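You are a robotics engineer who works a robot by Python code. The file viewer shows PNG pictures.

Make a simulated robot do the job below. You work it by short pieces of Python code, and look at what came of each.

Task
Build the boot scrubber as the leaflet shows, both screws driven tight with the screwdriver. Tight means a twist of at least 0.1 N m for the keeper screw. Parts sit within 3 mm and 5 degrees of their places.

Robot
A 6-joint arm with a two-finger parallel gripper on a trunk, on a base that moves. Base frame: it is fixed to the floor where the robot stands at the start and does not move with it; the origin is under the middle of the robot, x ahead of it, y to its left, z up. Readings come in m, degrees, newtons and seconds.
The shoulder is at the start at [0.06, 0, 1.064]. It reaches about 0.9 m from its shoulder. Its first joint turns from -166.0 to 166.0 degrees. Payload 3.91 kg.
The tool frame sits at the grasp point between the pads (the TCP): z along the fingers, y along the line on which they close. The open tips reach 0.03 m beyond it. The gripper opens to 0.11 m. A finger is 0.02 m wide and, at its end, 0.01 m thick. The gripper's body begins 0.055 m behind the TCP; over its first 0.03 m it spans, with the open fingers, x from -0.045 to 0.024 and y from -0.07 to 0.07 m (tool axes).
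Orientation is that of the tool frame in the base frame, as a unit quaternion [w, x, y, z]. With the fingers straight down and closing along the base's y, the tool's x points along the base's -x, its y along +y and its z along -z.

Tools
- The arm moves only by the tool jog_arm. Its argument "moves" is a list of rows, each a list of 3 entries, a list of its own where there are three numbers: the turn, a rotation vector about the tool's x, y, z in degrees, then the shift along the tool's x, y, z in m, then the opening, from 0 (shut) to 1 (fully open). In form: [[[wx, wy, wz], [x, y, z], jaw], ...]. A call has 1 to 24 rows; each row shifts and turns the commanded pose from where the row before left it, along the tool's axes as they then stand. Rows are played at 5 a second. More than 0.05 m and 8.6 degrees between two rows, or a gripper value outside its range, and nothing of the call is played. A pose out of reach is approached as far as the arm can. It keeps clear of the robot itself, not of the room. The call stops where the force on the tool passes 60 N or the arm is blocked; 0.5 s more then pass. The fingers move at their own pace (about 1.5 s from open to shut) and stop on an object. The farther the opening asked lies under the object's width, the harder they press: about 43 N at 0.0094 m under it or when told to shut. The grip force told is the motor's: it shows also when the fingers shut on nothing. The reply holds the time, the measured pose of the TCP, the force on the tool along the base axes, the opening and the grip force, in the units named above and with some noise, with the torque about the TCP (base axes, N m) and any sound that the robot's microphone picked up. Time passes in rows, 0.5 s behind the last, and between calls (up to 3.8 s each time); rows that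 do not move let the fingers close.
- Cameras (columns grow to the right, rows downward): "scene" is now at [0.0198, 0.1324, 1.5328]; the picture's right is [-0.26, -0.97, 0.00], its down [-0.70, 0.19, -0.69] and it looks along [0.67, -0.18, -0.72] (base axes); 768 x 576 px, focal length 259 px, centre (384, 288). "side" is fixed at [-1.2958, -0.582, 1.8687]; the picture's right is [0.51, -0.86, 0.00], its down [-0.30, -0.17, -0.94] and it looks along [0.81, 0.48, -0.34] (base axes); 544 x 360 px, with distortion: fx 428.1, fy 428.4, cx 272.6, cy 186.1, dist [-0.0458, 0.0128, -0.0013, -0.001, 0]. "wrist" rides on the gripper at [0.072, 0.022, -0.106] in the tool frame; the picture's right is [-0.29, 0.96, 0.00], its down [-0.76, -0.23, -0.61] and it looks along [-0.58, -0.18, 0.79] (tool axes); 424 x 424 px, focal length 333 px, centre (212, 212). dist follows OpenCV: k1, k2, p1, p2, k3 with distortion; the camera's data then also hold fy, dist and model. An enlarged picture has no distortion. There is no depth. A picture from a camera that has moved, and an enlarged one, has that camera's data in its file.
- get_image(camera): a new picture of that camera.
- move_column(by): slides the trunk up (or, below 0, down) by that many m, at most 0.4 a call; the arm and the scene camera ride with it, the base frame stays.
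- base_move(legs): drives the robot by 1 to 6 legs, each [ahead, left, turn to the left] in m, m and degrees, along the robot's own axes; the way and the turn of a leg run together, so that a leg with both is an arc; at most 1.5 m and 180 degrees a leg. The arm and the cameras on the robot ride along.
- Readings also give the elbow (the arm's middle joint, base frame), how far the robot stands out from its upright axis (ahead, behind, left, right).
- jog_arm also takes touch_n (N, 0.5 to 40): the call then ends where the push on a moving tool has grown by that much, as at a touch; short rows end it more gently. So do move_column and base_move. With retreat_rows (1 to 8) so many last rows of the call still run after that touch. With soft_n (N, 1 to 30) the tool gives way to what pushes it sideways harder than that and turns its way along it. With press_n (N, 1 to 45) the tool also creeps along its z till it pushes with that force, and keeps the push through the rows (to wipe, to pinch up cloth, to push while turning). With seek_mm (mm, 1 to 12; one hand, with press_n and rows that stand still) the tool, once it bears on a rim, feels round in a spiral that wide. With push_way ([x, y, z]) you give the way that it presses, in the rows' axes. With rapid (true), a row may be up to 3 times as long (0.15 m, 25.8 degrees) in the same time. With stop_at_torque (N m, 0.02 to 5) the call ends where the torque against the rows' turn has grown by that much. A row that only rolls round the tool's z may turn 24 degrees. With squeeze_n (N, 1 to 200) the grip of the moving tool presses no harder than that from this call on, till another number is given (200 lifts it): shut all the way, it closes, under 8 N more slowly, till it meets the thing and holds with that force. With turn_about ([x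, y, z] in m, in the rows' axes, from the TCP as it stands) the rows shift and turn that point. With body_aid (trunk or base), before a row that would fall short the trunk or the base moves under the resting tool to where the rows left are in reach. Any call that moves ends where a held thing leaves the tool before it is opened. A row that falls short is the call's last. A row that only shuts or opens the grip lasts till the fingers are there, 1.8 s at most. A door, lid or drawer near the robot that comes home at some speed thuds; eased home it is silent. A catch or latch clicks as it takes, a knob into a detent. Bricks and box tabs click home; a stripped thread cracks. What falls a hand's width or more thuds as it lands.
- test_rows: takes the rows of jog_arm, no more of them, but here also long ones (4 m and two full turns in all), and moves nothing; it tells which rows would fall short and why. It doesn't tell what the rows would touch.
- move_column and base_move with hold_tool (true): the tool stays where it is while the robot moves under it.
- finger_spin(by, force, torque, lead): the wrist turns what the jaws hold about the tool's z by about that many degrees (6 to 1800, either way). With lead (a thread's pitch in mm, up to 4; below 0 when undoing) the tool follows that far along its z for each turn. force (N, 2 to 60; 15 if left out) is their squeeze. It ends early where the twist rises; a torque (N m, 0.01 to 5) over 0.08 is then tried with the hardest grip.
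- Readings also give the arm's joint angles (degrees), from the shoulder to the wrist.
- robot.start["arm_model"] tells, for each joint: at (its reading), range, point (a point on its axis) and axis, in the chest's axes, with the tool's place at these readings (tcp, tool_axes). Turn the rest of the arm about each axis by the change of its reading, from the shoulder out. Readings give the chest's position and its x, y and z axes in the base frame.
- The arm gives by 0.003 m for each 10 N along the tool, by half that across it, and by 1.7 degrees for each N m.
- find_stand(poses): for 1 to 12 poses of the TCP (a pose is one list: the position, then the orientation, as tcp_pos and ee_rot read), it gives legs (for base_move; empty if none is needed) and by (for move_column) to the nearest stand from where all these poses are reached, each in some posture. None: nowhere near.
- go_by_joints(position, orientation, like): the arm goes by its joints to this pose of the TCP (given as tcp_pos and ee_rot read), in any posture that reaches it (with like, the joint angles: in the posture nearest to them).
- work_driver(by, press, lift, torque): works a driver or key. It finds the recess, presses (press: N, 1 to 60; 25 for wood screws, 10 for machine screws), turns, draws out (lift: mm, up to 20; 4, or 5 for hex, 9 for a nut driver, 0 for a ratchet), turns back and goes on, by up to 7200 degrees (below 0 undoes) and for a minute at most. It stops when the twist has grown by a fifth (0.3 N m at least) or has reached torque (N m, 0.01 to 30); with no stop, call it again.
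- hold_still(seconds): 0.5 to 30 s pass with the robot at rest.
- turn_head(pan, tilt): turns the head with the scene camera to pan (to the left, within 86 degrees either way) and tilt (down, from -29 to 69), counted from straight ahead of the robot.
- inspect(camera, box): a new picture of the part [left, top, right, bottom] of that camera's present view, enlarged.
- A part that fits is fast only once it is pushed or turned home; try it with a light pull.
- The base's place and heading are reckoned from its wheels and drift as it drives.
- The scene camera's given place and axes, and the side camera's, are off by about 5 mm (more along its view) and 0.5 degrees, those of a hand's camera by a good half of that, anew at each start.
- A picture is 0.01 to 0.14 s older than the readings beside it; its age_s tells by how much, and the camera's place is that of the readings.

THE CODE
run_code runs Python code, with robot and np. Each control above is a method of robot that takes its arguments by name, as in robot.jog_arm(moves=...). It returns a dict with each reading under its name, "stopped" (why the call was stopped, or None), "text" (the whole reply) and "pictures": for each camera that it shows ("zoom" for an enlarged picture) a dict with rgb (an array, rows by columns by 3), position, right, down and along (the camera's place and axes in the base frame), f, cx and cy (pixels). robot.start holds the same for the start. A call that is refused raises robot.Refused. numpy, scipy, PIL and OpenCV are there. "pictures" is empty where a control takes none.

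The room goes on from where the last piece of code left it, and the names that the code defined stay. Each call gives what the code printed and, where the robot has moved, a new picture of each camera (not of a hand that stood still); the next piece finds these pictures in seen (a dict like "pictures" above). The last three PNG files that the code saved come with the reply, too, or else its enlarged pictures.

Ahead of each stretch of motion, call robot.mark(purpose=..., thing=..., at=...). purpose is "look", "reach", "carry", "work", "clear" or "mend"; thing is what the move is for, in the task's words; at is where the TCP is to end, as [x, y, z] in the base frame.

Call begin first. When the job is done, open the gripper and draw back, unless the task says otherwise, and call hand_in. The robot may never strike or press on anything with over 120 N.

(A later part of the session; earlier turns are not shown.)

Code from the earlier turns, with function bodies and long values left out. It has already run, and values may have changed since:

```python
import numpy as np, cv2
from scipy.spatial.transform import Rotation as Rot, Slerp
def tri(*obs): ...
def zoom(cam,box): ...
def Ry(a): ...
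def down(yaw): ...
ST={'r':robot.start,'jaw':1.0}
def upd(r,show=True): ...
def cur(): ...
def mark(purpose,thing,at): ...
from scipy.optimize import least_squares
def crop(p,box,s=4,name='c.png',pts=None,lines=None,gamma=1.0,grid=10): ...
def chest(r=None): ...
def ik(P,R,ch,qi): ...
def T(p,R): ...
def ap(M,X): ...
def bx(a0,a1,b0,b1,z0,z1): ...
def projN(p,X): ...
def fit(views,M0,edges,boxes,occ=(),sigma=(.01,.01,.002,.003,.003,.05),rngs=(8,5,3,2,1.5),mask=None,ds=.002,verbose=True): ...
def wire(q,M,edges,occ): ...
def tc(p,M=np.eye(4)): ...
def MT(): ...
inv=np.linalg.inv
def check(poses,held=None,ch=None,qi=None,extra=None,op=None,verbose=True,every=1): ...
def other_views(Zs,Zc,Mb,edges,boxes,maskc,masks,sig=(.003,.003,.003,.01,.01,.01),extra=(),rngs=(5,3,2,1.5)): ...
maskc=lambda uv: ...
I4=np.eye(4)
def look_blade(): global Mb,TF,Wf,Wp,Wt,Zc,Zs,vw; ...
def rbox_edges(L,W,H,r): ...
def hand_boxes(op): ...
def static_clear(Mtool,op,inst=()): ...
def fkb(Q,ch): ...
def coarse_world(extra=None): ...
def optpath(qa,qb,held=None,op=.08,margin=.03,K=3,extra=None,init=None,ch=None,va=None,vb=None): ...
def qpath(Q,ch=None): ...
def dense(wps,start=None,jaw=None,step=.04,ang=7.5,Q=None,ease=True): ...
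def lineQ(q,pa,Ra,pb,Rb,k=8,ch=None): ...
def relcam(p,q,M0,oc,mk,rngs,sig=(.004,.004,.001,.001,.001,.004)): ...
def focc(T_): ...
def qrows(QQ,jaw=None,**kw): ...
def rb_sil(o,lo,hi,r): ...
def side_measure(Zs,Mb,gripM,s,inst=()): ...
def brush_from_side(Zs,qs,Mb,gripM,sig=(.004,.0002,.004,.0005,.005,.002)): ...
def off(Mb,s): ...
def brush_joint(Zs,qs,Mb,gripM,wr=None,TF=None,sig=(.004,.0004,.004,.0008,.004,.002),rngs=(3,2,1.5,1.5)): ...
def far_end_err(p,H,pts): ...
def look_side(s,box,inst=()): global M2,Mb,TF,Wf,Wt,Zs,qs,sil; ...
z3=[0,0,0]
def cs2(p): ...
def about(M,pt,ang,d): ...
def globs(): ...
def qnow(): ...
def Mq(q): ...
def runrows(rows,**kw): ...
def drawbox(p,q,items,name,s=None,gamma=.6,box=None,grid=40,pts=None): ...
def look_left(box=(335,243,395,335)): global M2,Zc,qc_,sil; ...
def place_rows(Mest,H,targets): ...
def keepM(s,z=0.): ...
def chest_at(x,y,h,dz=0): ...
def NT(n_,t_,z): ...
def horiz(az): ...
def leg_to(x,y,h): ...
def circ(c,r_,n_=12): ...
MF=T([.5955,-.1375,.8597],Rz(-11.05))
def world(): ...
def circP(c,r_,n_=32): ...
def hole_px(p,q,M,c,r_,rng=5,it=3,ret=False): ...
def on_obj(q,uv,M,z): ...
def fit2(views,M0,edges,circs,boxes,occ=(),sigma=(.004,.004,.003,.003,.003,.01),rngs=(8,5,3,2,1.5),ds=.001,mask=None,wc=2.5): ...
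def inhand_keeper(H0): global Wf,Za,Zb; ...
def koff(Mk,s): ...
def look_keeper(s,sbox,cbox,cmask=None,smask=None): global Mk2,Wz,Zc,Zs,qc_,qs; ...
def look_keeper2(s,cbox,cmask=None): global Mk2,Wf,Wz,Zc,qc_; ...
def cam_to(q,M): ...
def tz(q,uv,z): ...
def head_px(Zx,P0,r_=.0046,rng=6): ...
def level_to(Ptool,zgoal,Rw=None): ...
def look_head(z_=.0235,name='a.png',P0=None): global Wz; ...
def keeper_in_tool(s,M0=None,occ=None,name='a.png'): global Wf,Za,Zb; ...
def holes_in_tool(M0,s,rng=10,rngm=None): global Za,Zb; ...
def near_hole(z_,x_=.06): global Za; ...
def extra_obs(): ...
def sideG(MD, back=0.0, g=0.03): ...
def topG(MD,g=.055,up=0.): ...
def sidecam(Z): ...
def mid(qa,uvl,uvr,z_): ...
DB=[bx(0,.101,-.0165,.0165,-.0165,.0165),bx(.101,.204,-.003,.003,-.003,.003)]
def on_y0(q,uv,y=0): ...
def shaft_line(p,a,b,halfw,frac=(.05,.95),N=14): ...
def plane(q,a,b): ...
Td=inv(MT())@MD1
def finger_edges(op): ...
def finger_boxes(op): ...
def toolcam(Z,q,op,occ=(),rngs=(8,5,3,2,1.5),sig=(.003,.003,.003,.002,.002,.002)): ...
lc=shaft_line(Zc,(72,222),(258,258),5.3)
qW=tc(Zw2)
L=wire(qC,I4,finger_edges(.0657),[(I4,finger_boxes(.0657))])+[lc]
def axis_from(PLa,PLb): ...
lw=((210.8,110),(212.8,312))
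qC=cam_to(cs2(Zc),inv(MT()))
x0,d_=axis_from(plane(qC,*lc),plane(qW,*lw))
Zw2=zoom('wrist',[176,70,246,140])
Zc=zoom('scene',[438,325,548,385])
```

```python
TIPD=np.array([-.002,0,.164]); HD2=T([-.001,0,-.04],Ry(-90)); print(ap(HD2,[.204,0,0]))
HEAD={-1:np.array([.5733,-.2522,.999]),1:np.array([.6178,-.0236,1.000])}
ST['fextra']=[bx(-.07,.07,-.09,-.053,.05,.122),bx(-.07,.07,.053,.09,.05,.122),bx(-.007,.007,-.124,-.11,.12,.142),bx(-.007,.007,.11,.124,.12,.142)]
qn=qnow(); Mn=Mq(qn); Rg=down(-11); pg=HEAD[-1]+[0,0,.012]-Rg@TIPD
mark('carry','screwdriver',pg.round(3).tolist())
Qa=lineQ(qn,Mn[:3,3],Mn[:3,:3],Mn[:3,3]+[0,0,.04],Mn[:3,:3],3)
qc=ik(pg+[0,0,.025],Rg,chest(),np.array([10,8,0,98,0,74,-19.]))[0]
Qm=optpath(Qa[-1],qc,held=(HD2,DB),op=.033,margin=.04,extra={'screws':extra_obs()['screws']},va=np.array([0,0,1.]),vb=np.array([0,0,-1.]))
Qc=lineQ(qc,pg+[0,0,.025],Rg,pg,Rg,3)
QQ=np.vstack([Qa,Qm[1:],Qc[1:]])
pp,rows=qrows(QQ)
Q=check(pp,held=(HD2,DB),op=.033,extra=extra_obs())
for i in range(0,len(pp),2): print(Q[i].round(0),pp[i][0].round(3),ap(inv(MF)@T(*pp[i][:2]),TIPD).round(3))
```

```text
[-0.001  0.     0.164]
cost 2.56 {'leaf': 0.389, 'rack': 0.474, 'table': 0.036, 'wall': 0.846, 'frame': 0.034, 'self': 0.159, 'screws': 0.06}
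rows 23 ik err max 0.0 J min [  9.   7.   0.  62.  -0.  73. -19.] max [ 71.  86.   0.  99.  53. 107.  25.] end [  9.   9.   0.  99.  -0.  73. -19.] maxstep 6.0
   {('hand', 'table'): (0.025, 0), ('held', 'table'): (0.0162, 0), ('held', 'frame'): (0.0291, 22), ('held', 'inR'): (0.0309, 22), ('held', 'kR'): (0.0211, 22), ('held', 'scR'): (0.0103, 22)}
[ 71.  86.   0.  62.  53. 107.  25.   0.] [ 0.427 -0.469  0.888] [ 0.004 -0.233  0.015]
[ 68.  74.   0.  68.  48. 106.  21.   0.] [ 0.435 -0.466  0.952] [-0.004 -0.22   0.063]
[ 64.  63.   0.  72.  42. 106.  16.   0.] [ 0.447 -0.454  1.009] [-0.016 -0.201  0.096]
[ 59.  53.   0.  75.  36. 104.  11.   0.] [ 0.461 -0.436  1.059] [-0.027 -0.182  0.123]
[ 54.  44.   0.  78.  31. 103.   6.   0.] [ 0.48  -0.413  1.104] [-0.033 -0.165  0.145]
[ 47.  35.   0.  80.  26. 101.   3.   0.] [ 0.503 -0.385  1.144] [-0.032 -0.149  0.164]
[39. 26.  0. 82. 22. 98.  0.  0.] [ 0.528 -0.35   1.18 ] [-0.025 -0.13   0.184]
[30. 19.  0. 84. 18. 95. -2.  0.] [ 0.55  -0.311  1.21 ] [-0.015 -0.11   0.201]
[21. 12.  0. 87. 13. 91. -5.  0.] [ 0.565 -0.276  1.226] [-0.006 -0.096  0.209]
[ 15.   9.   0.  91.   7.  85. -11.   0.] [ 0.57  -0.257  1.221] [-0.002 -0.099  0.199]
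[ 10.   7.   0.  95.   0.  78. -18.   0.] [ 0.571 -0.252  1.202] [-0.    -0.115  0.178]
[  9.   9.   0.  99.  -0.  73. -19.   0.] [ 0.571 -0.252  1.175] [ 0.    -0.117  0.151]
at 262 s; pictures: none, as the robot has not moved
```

```python
r=runrows(rows)
Zs=zoom('side',[395,205,425,235]); crop(Zs,(150,50,400,308),4,'b.png',gamma=.6)
Zw2=zoom('wrist',[176,45,246,115]); crop(Zw2,(0,0,424,424),2.3,'a.png',gamma=.6,pts=list(projN(tc(Zw2),np.array([TIPD,ap(inv(MT()),HEAD[-1])]))[0]))
Zc=zoom('scene',[398,315,438,355]); crop(Zc,(0,0,768,576),1.4,'c.png',gamma=.6,grid=40)
```

```text
t 267.2 tcp [0.5727, -0.2496, 1.173] rpy [ -0.2  -0.3 -10.9] F [-0.6, 0.0, -0.7] T [0.05, 0.0, -0.02] open 0.0327 grip 43.4 stopped None
   J [9.2, 8.6, 0.0, 98.9, -0.1, 72.2, -18.7] base [0.2247, -0.0605, -20.5] chest z 1.1434
   > joints allow a turn about the tool's z of: [190.0, -150.0]
at 267 s; pictures: scene, wrist, side, b.png, a.png, c.png
```

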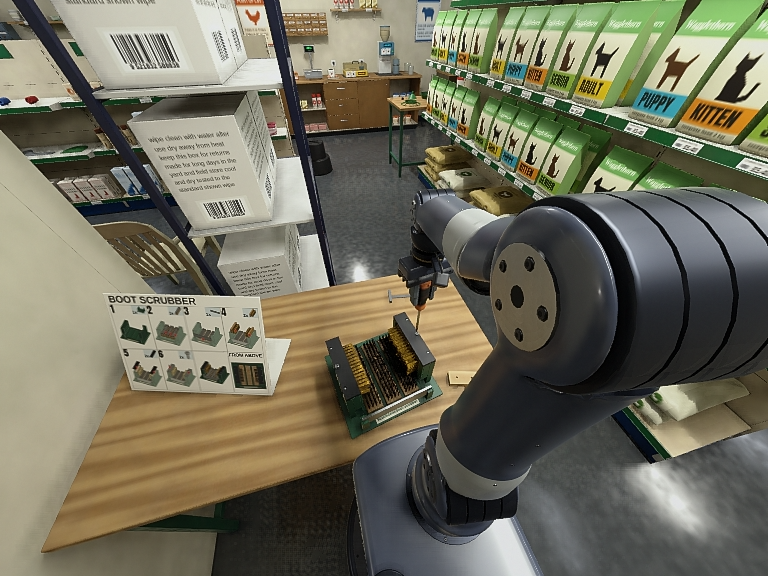

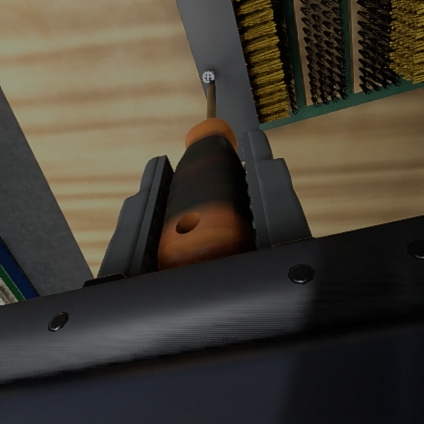

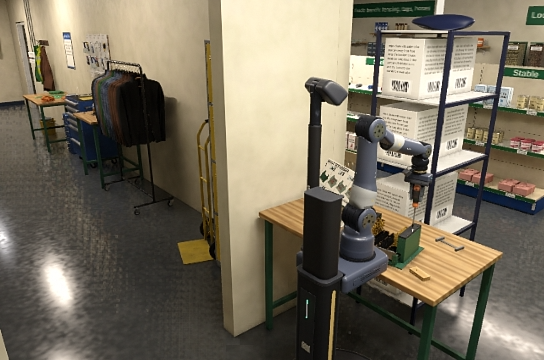

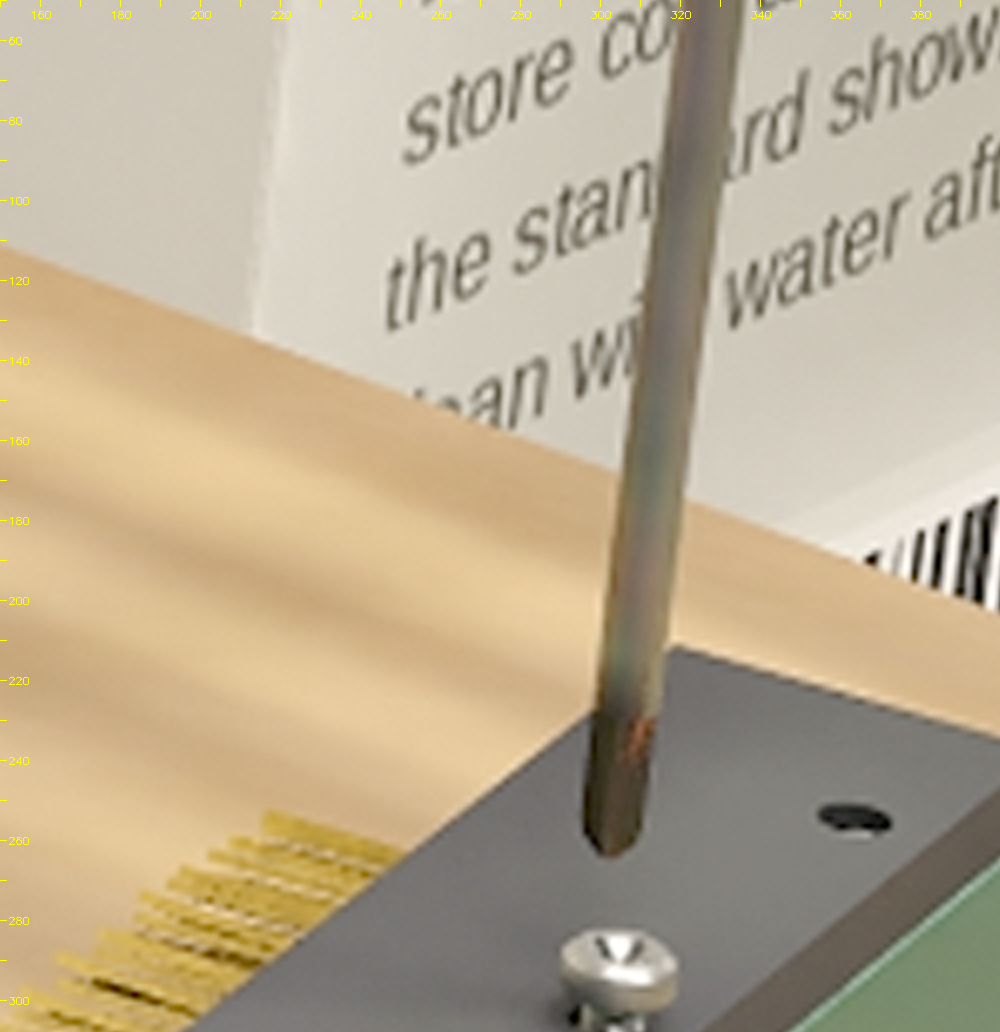

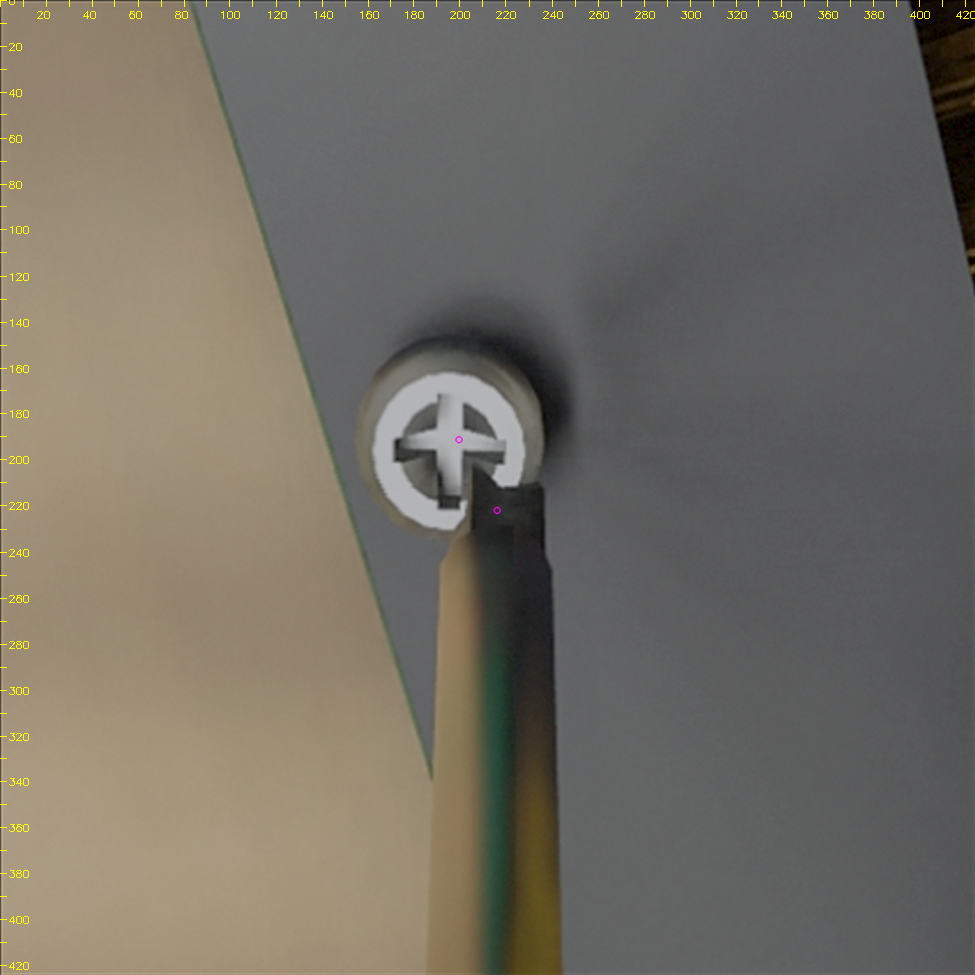

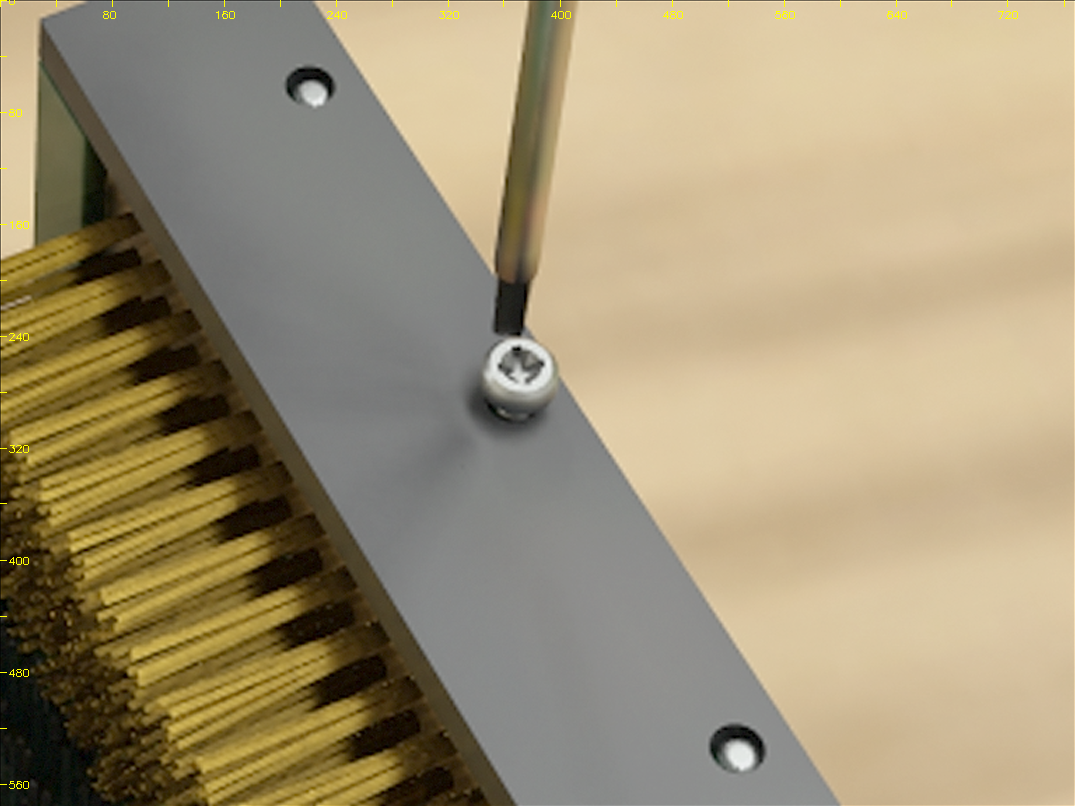

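```python
def rel_offset(obs,P0):
    """obs: (cam, uv_tip, uv_head); returns tip - head in the base frame"""
    def f(d_): return np.concatenate([((projN(q_,np.array([P0+d_]))[0][0]-projN(q_,np.array([P0]))[0][0])-(np.array(a_)-b_))*((P0-q_['position'])@q_['along'])/q_['f']*1000 for q_,a_,b_ in obs])
    s_=least_squares(f,[0,0,.01],x_scale=.001); print('tip-head mm',(s_.x*1000).round(2),'res',s_.fun.round(2)); return s_.x
dd=rel_offset([(sidecam(Zs),(302.5,262.5),(304.5,286.5)),(cs2(Zc),(362.5,231),(372,262)),(cam_to(tc(Zw2),MT()),(216,222),(195,196.5))],HEAD[-1])
Pt=tz(tc(Zw2),(216,222),.164); Ph=tz(tc(Zw2),(195,196.5),.164+dd[2]); print(Pt,Ph,ap(MT(),Ph))
ls=shaft_line(Zs,(327,55),(308,215),7.8); lc=shaft_line(Zc,(392,5),(369,185),15.5)
PL=[plane(sidecam(Zs),*ls),plane(cs2(Zc),*lc),plane(cam_to(tc(Zw2),MT()),(215.6,250),(215.2,420))]
d_=np.linalg.svd(np.array([p_[0] for p_ in PL]))[2][-1]; d_*=-np.sign(d_[2]); print('shaft dir',np.degrees(d_[:2]).round(2),'in tool',np.degrees((MT()[:3,:3].T@d_)[:2]).round(2),[round(float(np.degrees(p_[0]@d_)),2) for p_ in PL])
```

```text
tip-head mm [1.88 2.01 9.31] res [ 0.15 -0.21 -0.16  0.43 -0.16  0.16]
[-0.002 -0.     0.164] [-0.0006 -0.0025  0.1733] [ 0.5735 -0.2529  0.9997]
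line [-0.43  0.68] w 16.0 res 0.1
line [-1.97  1.95] w 32.75 res 0.12
shaft dir [-0.29  0.08] in tool [0.55 0.23] [-0.03, -0.06, -0.08]
at 267 s; pictures: none, as the robot has not moved
```

```python
dv=MT()[:3,:3].T@(np.array([0,0,.006])-dd)
r=upd(robot.jog_arm(moves=[[z3,dv.round(5).tolist(),0.]]))
Zs=zoom('side',[395,205,425,235]); crop(Zs,(250,200,360,320),8,'b.png',gamma=.6)
Zc=zoom('scene',[398,315,438,355]); crop(Zc,(300,160,450,320),6,'c.png',gamma=.6,grid=20)
Zw2=zoom('wrist',[176,45,246,115]); crop(Zw2,(130,130,290,290),6,'a.png',gamma=.6)
```

```text
t 267.7 tcp [0.5697, -0.2514, 1.1694] rpy [ -0.2  -0.3 -10.9] F [0.2, -0.4, -0.9] T [-0.02, -0.03, -0.02] open 0.0327 grip 42.8 stopped None
   J [9.9, 8.6, 0.0, 99.4, -0.1, 71.7, -19.4] base [0.2247, -0.0605, -20.5] chest z 1.1434
   > joints allow a turn about the tool's z of: [190.0, -150.0]
at 268 s; pictures: scene, wrist, side, b.png, c.png, a.png
```

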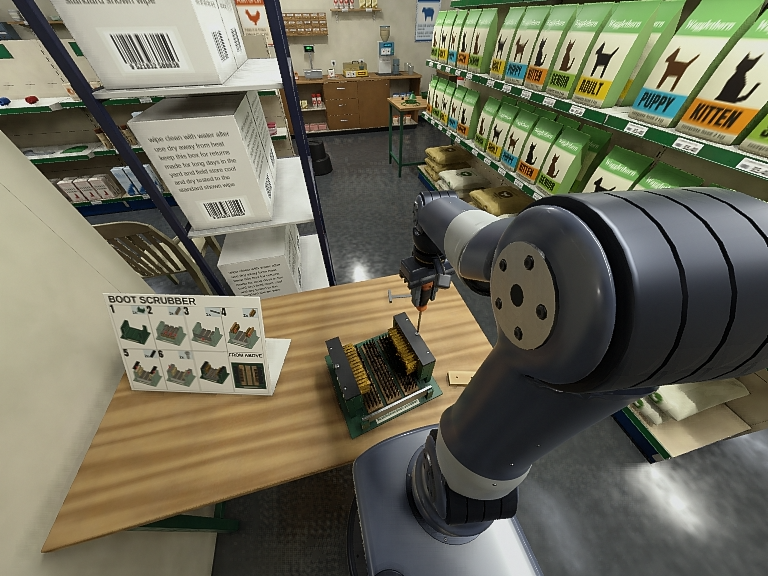

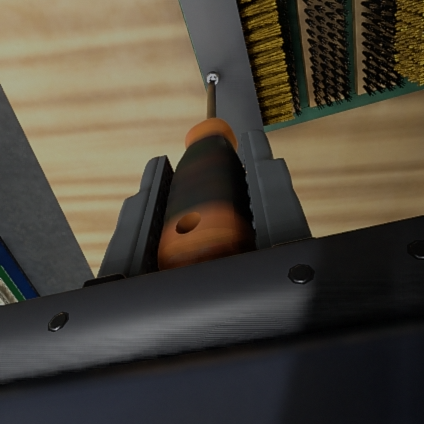

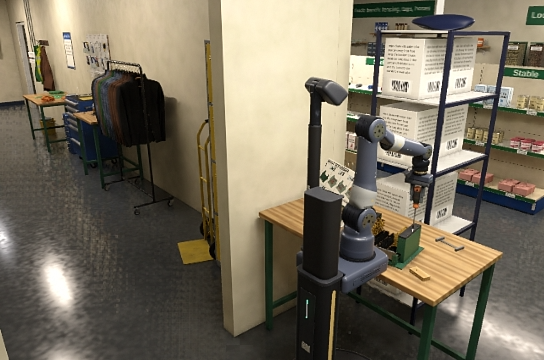

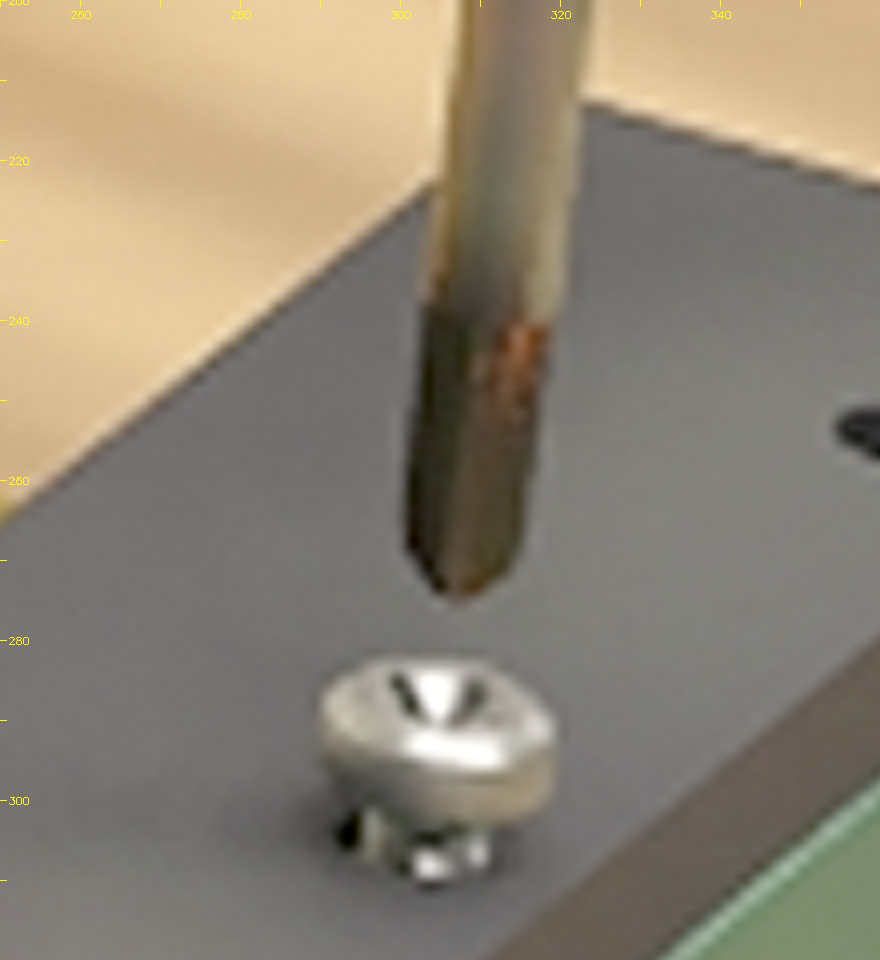

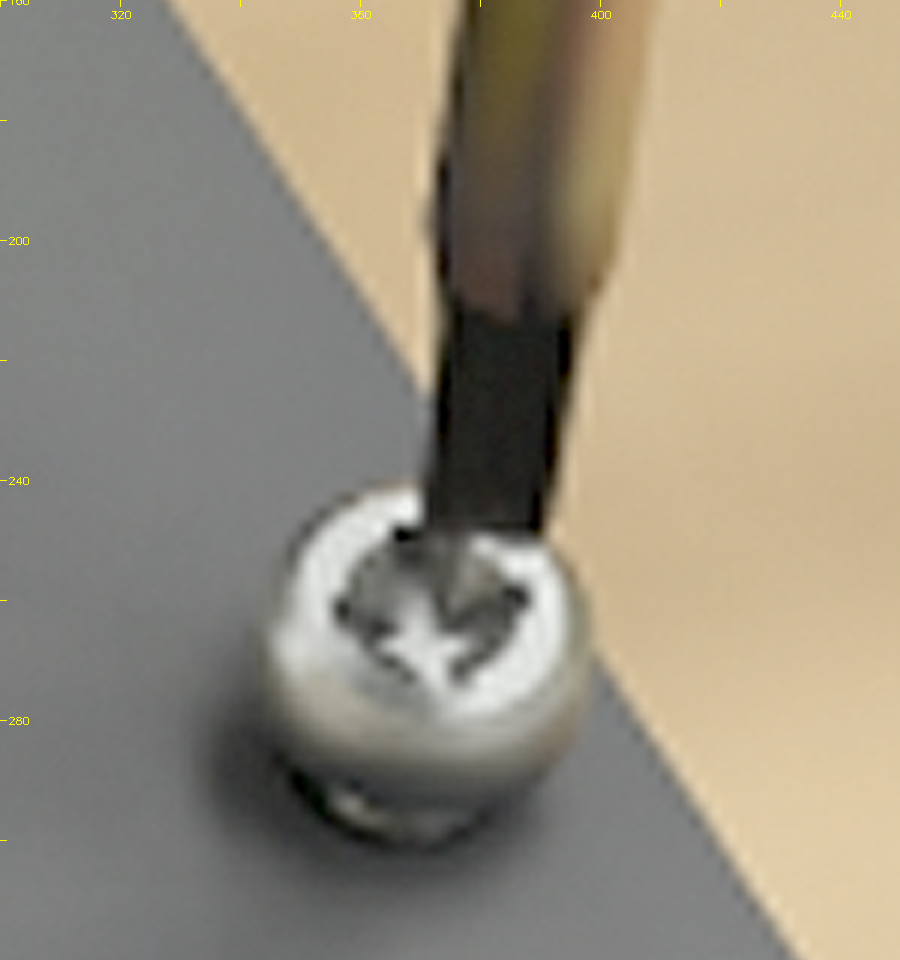

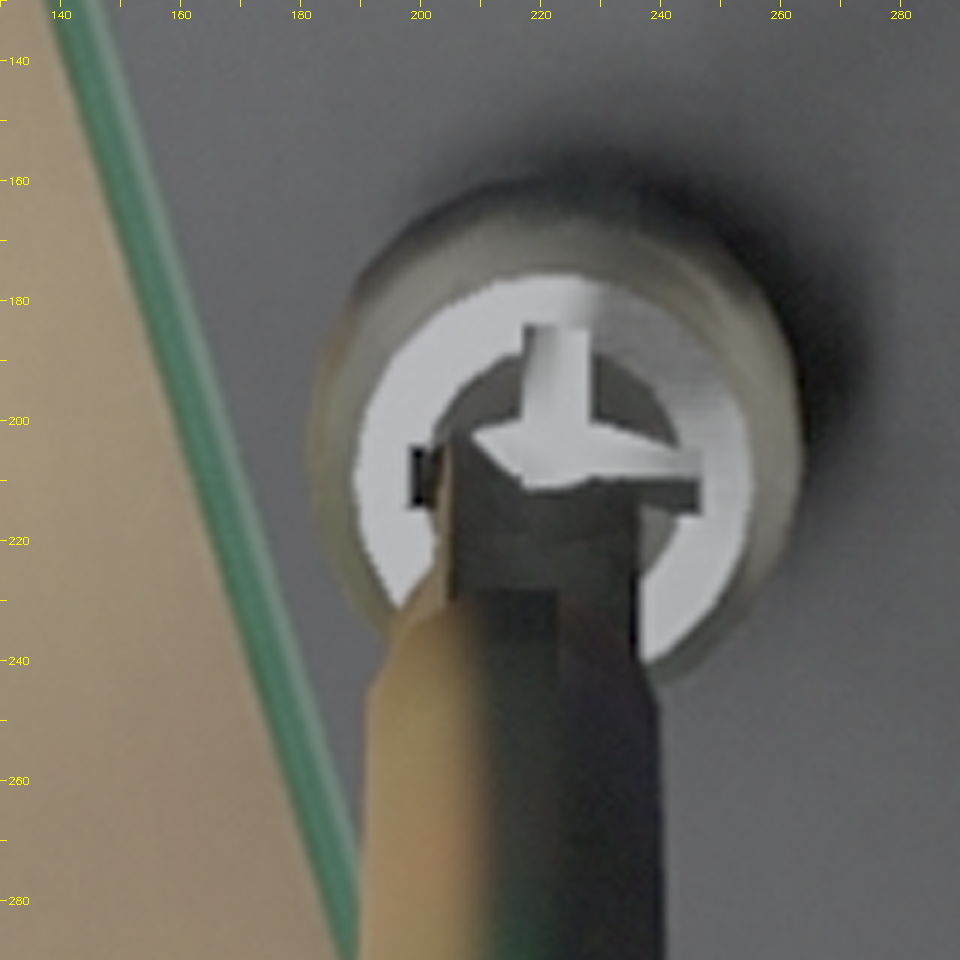

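```python
mark('work','screw',(cur()[0]-[0,0,.012]).round(3).tolist())
r=upd(robot.work_driver(by=2880,press=10,lift=4,torque=0.25)); print(r['text'])
def views_R():
    global Zs,Zc,Zw2
    Zs=zoom('side',[395,205,425,235]); crop(Zs,(250,210,360,330),8,'b.png',gamma=.6)
    Zc=zoom('scene',[398,315,438,355]); crop(Zc,(300,170,450,330),6,'c.png',gamma=.6,grid=20)
    Zw2=zoom('wrist',[176,45,246,115]); crop(Zw2,(110,110,310,310),4.8,'a.png',gamma=.6)
views_R()
```

```text
t 328.2 tcp [0.5747, -0.2513, 1.1637] rpy [   0.2    0.4 -146.9] F [0.2, -0.3, -0.4] T [0.01, 0.01, 0.0] open 0.0327 grip 42.7 stopped None
   J [9.6, 9.4, 0.0, 99.7, 0.2, 70.5, 116.7] base [0.2247, -0.0605, -20.5] chest z 1.1434
   > turned: 841.0
time_s: 328.2
tcp_pos: [0.5747, -0.2513, 1.1637]
ee_rot: [0.001, 0.959, 0.285, 0.004]
contact_force: [0.2, -0.3, -0.4]
wrist_torque: [0.01, 0.01, 0.0]
opening: 0.0327
gripper_force: 42.7
joint angles: [9.6, 9.4, 0.0, 99.7, 0.2, 70.5, 116.7]
elbow: [0.3073, -0.0972, 1.507]
trunk travel left (down, up): [-0.584, 0.006]
robot x, y, heading: [0.2247, -0.0605, -20.5]
stands out: [0.48, 0.296, 0.296, 0.296]
chest position: [0.2245, -0.0614, 1.1434]
chest axes: [[0.9367, -0.3501, -0.0003], [0.3501, 0.9367, -0.0003], [0.0004, 0.0002, 1.0]]
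head pan, tilt: [-15.1, 46.1]
turned: 841.0
at 328 s; pictures: scene, wrist, side, b.png, c.png, a.png
```

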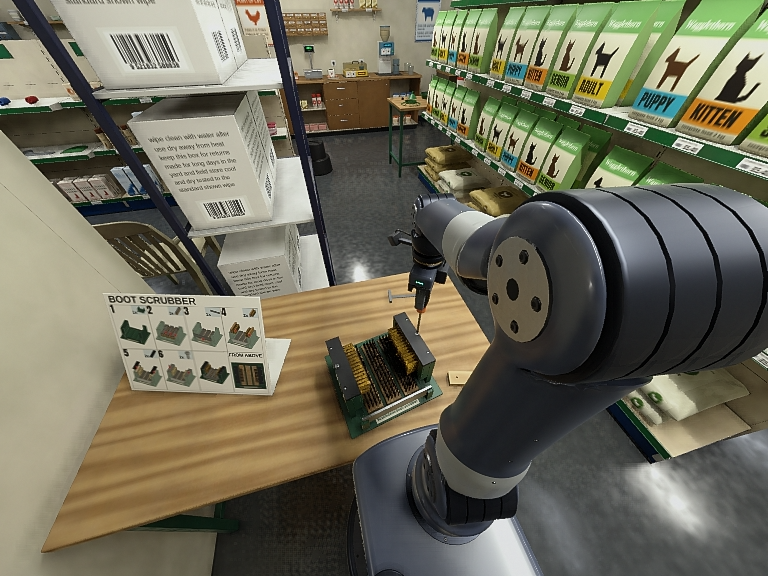

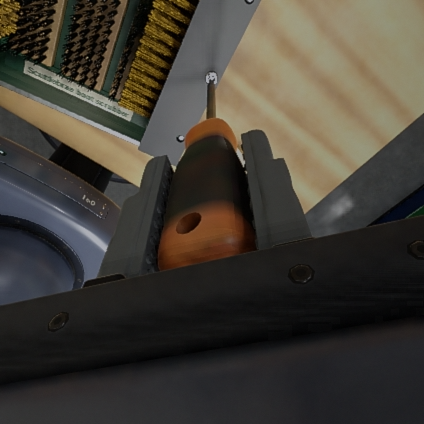

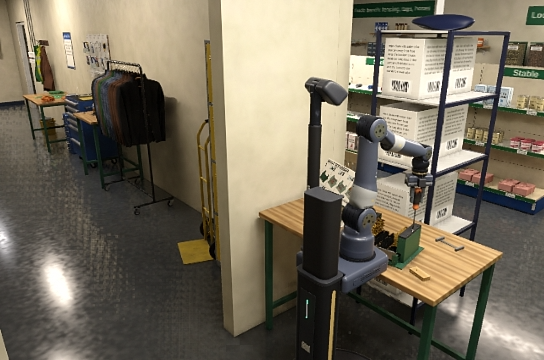

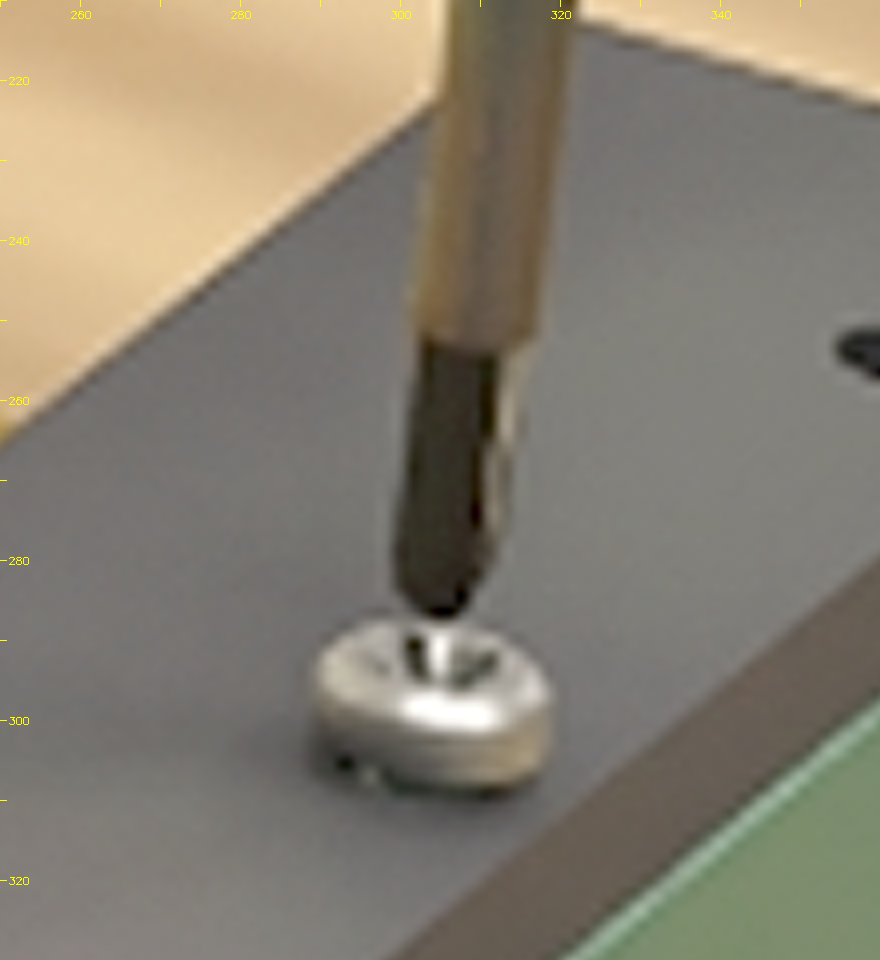

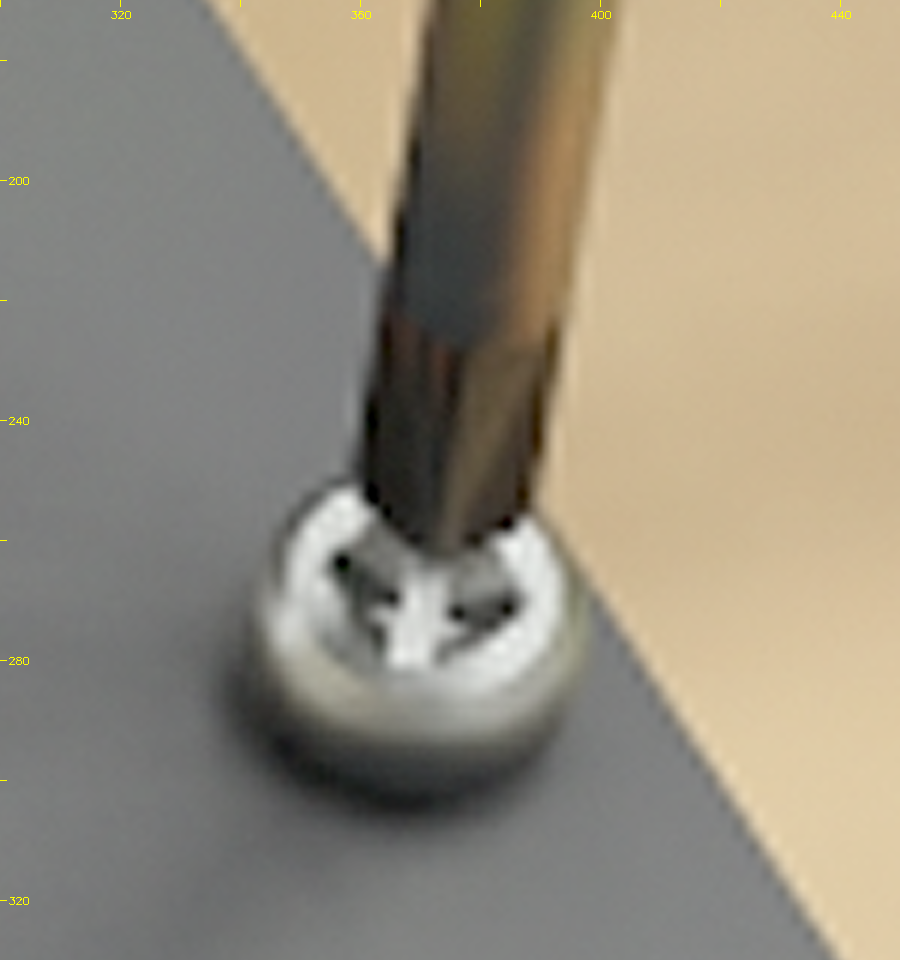

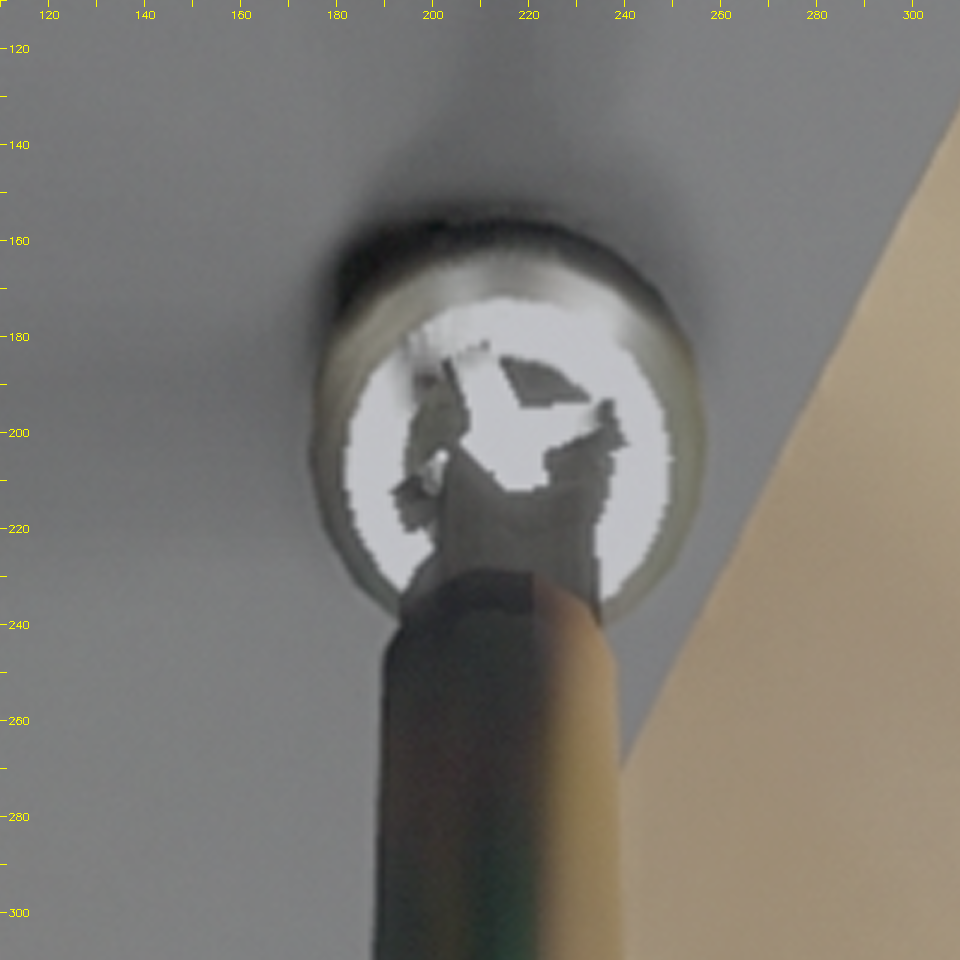

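```python
r=upd(robot.work_driver(by=2160,press=10,lift=4,torque=0.25)); print(r['text'][-300:])
views_R()
```

```text
t 364.8 tcp [0.574, -0.2517, 1.1568] rpy [ -0.4   0.4 -68. ] F [0.3, -0.7, 1.1] T [0.07, 0.03, 0.0] open 0.0327 grip 43.2 stopped the twist has grown
   J [9.6, 10.6, 0.0, 99.7, 0.1, 70.3, 37.7] base [0.2247, -0.0605, -20.5] chest z 1.1432
   > turned: 646.0
   > stopped: the twist has grown
 0.006]
robot x, y, heading: [0.2247, -0.0605, -20.5]
stands out: [0.454, 0.296, 0.296, 0.296]
chest position: [0.2245, -0.0613, 1.1432]
chest axes: [[0.9367, -0.3501, -0.0003], [0.3501, 0.9367, -0.0004], [0.0004, 0.0003, 1.0]]
head pan, tilt: [-15.1, 46.1]
turned: 646.0
stopped: the twist has grown
at 365 s; pictures: scene, wrist, side, b.png, c.png, a.png
```

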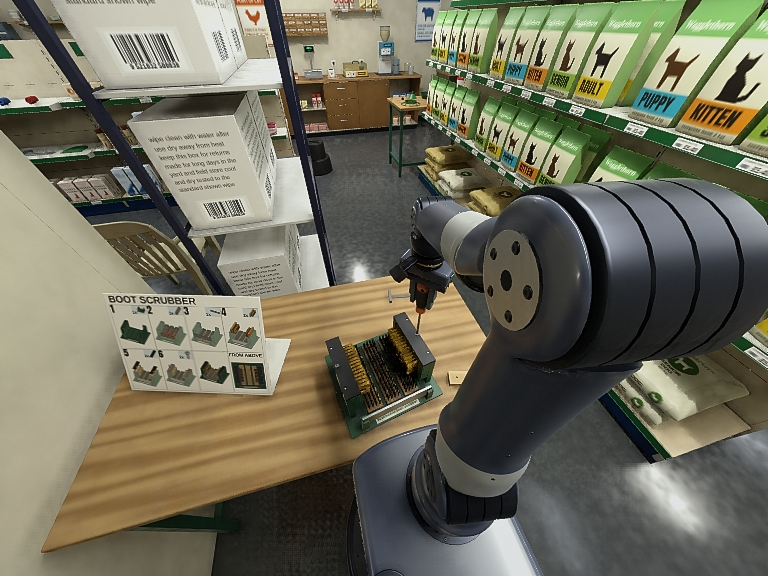

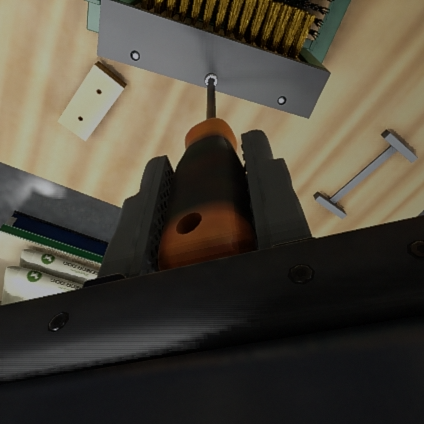

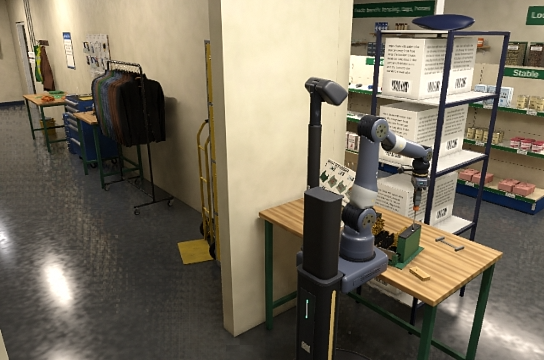

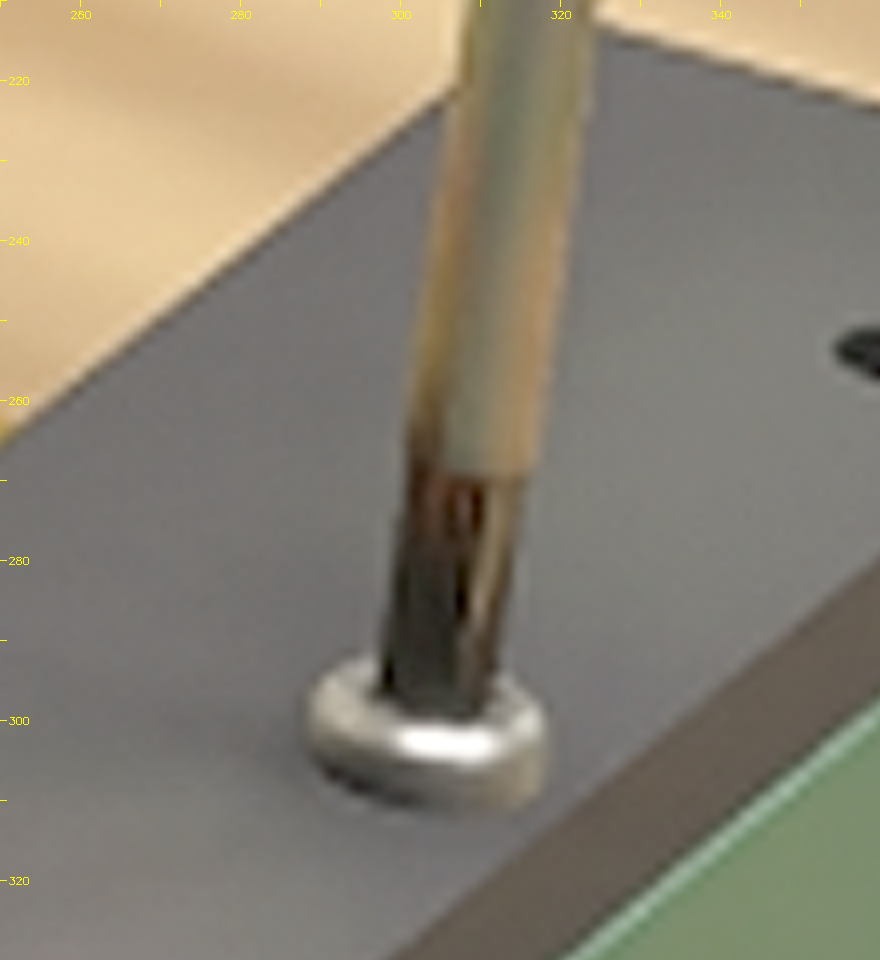

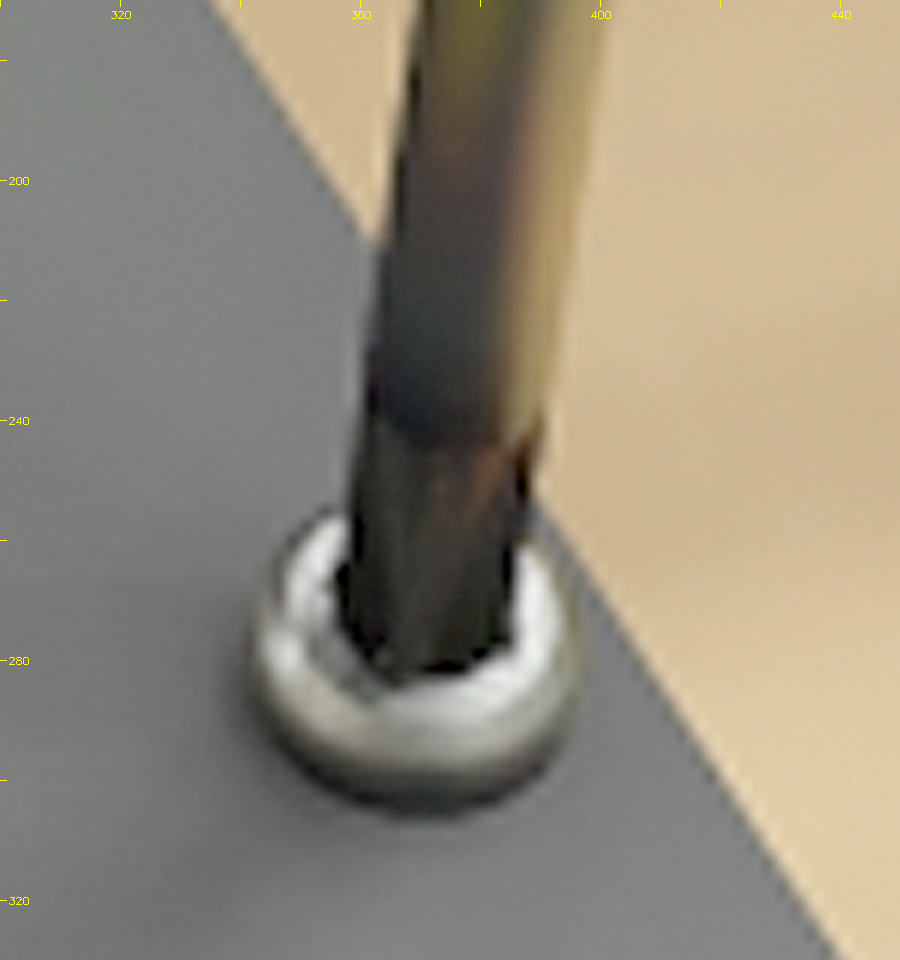

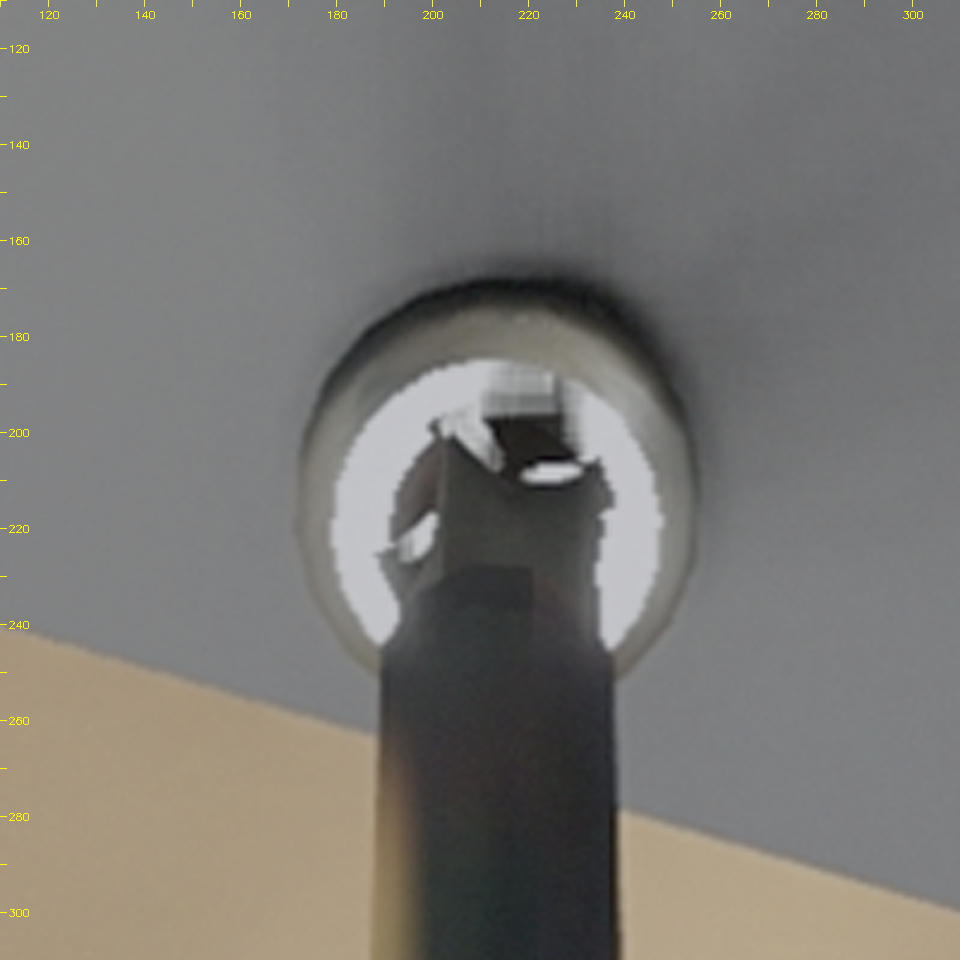

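```python
def twist_check():
    M0_=MT()
    r=upd(robot.jog_arm(moves=[[z3,z3,0.]]*5+[[[0,0,.6],z3,0.]]*19,press_n=10,stop_at_torque=0.16,turn_about=TIPD.tolist()))
    print('rolled',np.degrees(Rot.from_matrix(M0_[:3,:3].T@MT()[:3,:3]).as_rotvec()).round(1),'torque',r['wrist_torque'],'force',r['contact_force']); return r
r=twist_check()
views_R()
```

```text
t 370.0 tcp [0.5735, -0.2519, 1.1568] rpy [ -0.1   0.5 -77.8] F [-0.4, 0.4, 0.6] T [0.05, -0.01, 0.14] open 0.0327 grip 42.9 stopped stopped in row 23: the torque grew by the amount asked; the commanded pose is now the measured one
   J [9.8, 10.4, 0.0, 99.8, 0.4, 70.1, 47.3] base [0.2248, -0.0605, -20.5] chest z 1.1432
   > joints allow a turn about the tool's z of: [120.0, -220.0]
   > stopped in row 23: the torque grew by the amount asked; the commanded pose is now the measured one
rolled [-0.4  0.1  9.8] torque [0.05, -0.01, 0.14] force [-0.4, 0.4, 0.6]
at 370 s; pictures: scene, wrist, side, b.png, c.png, a.png
```

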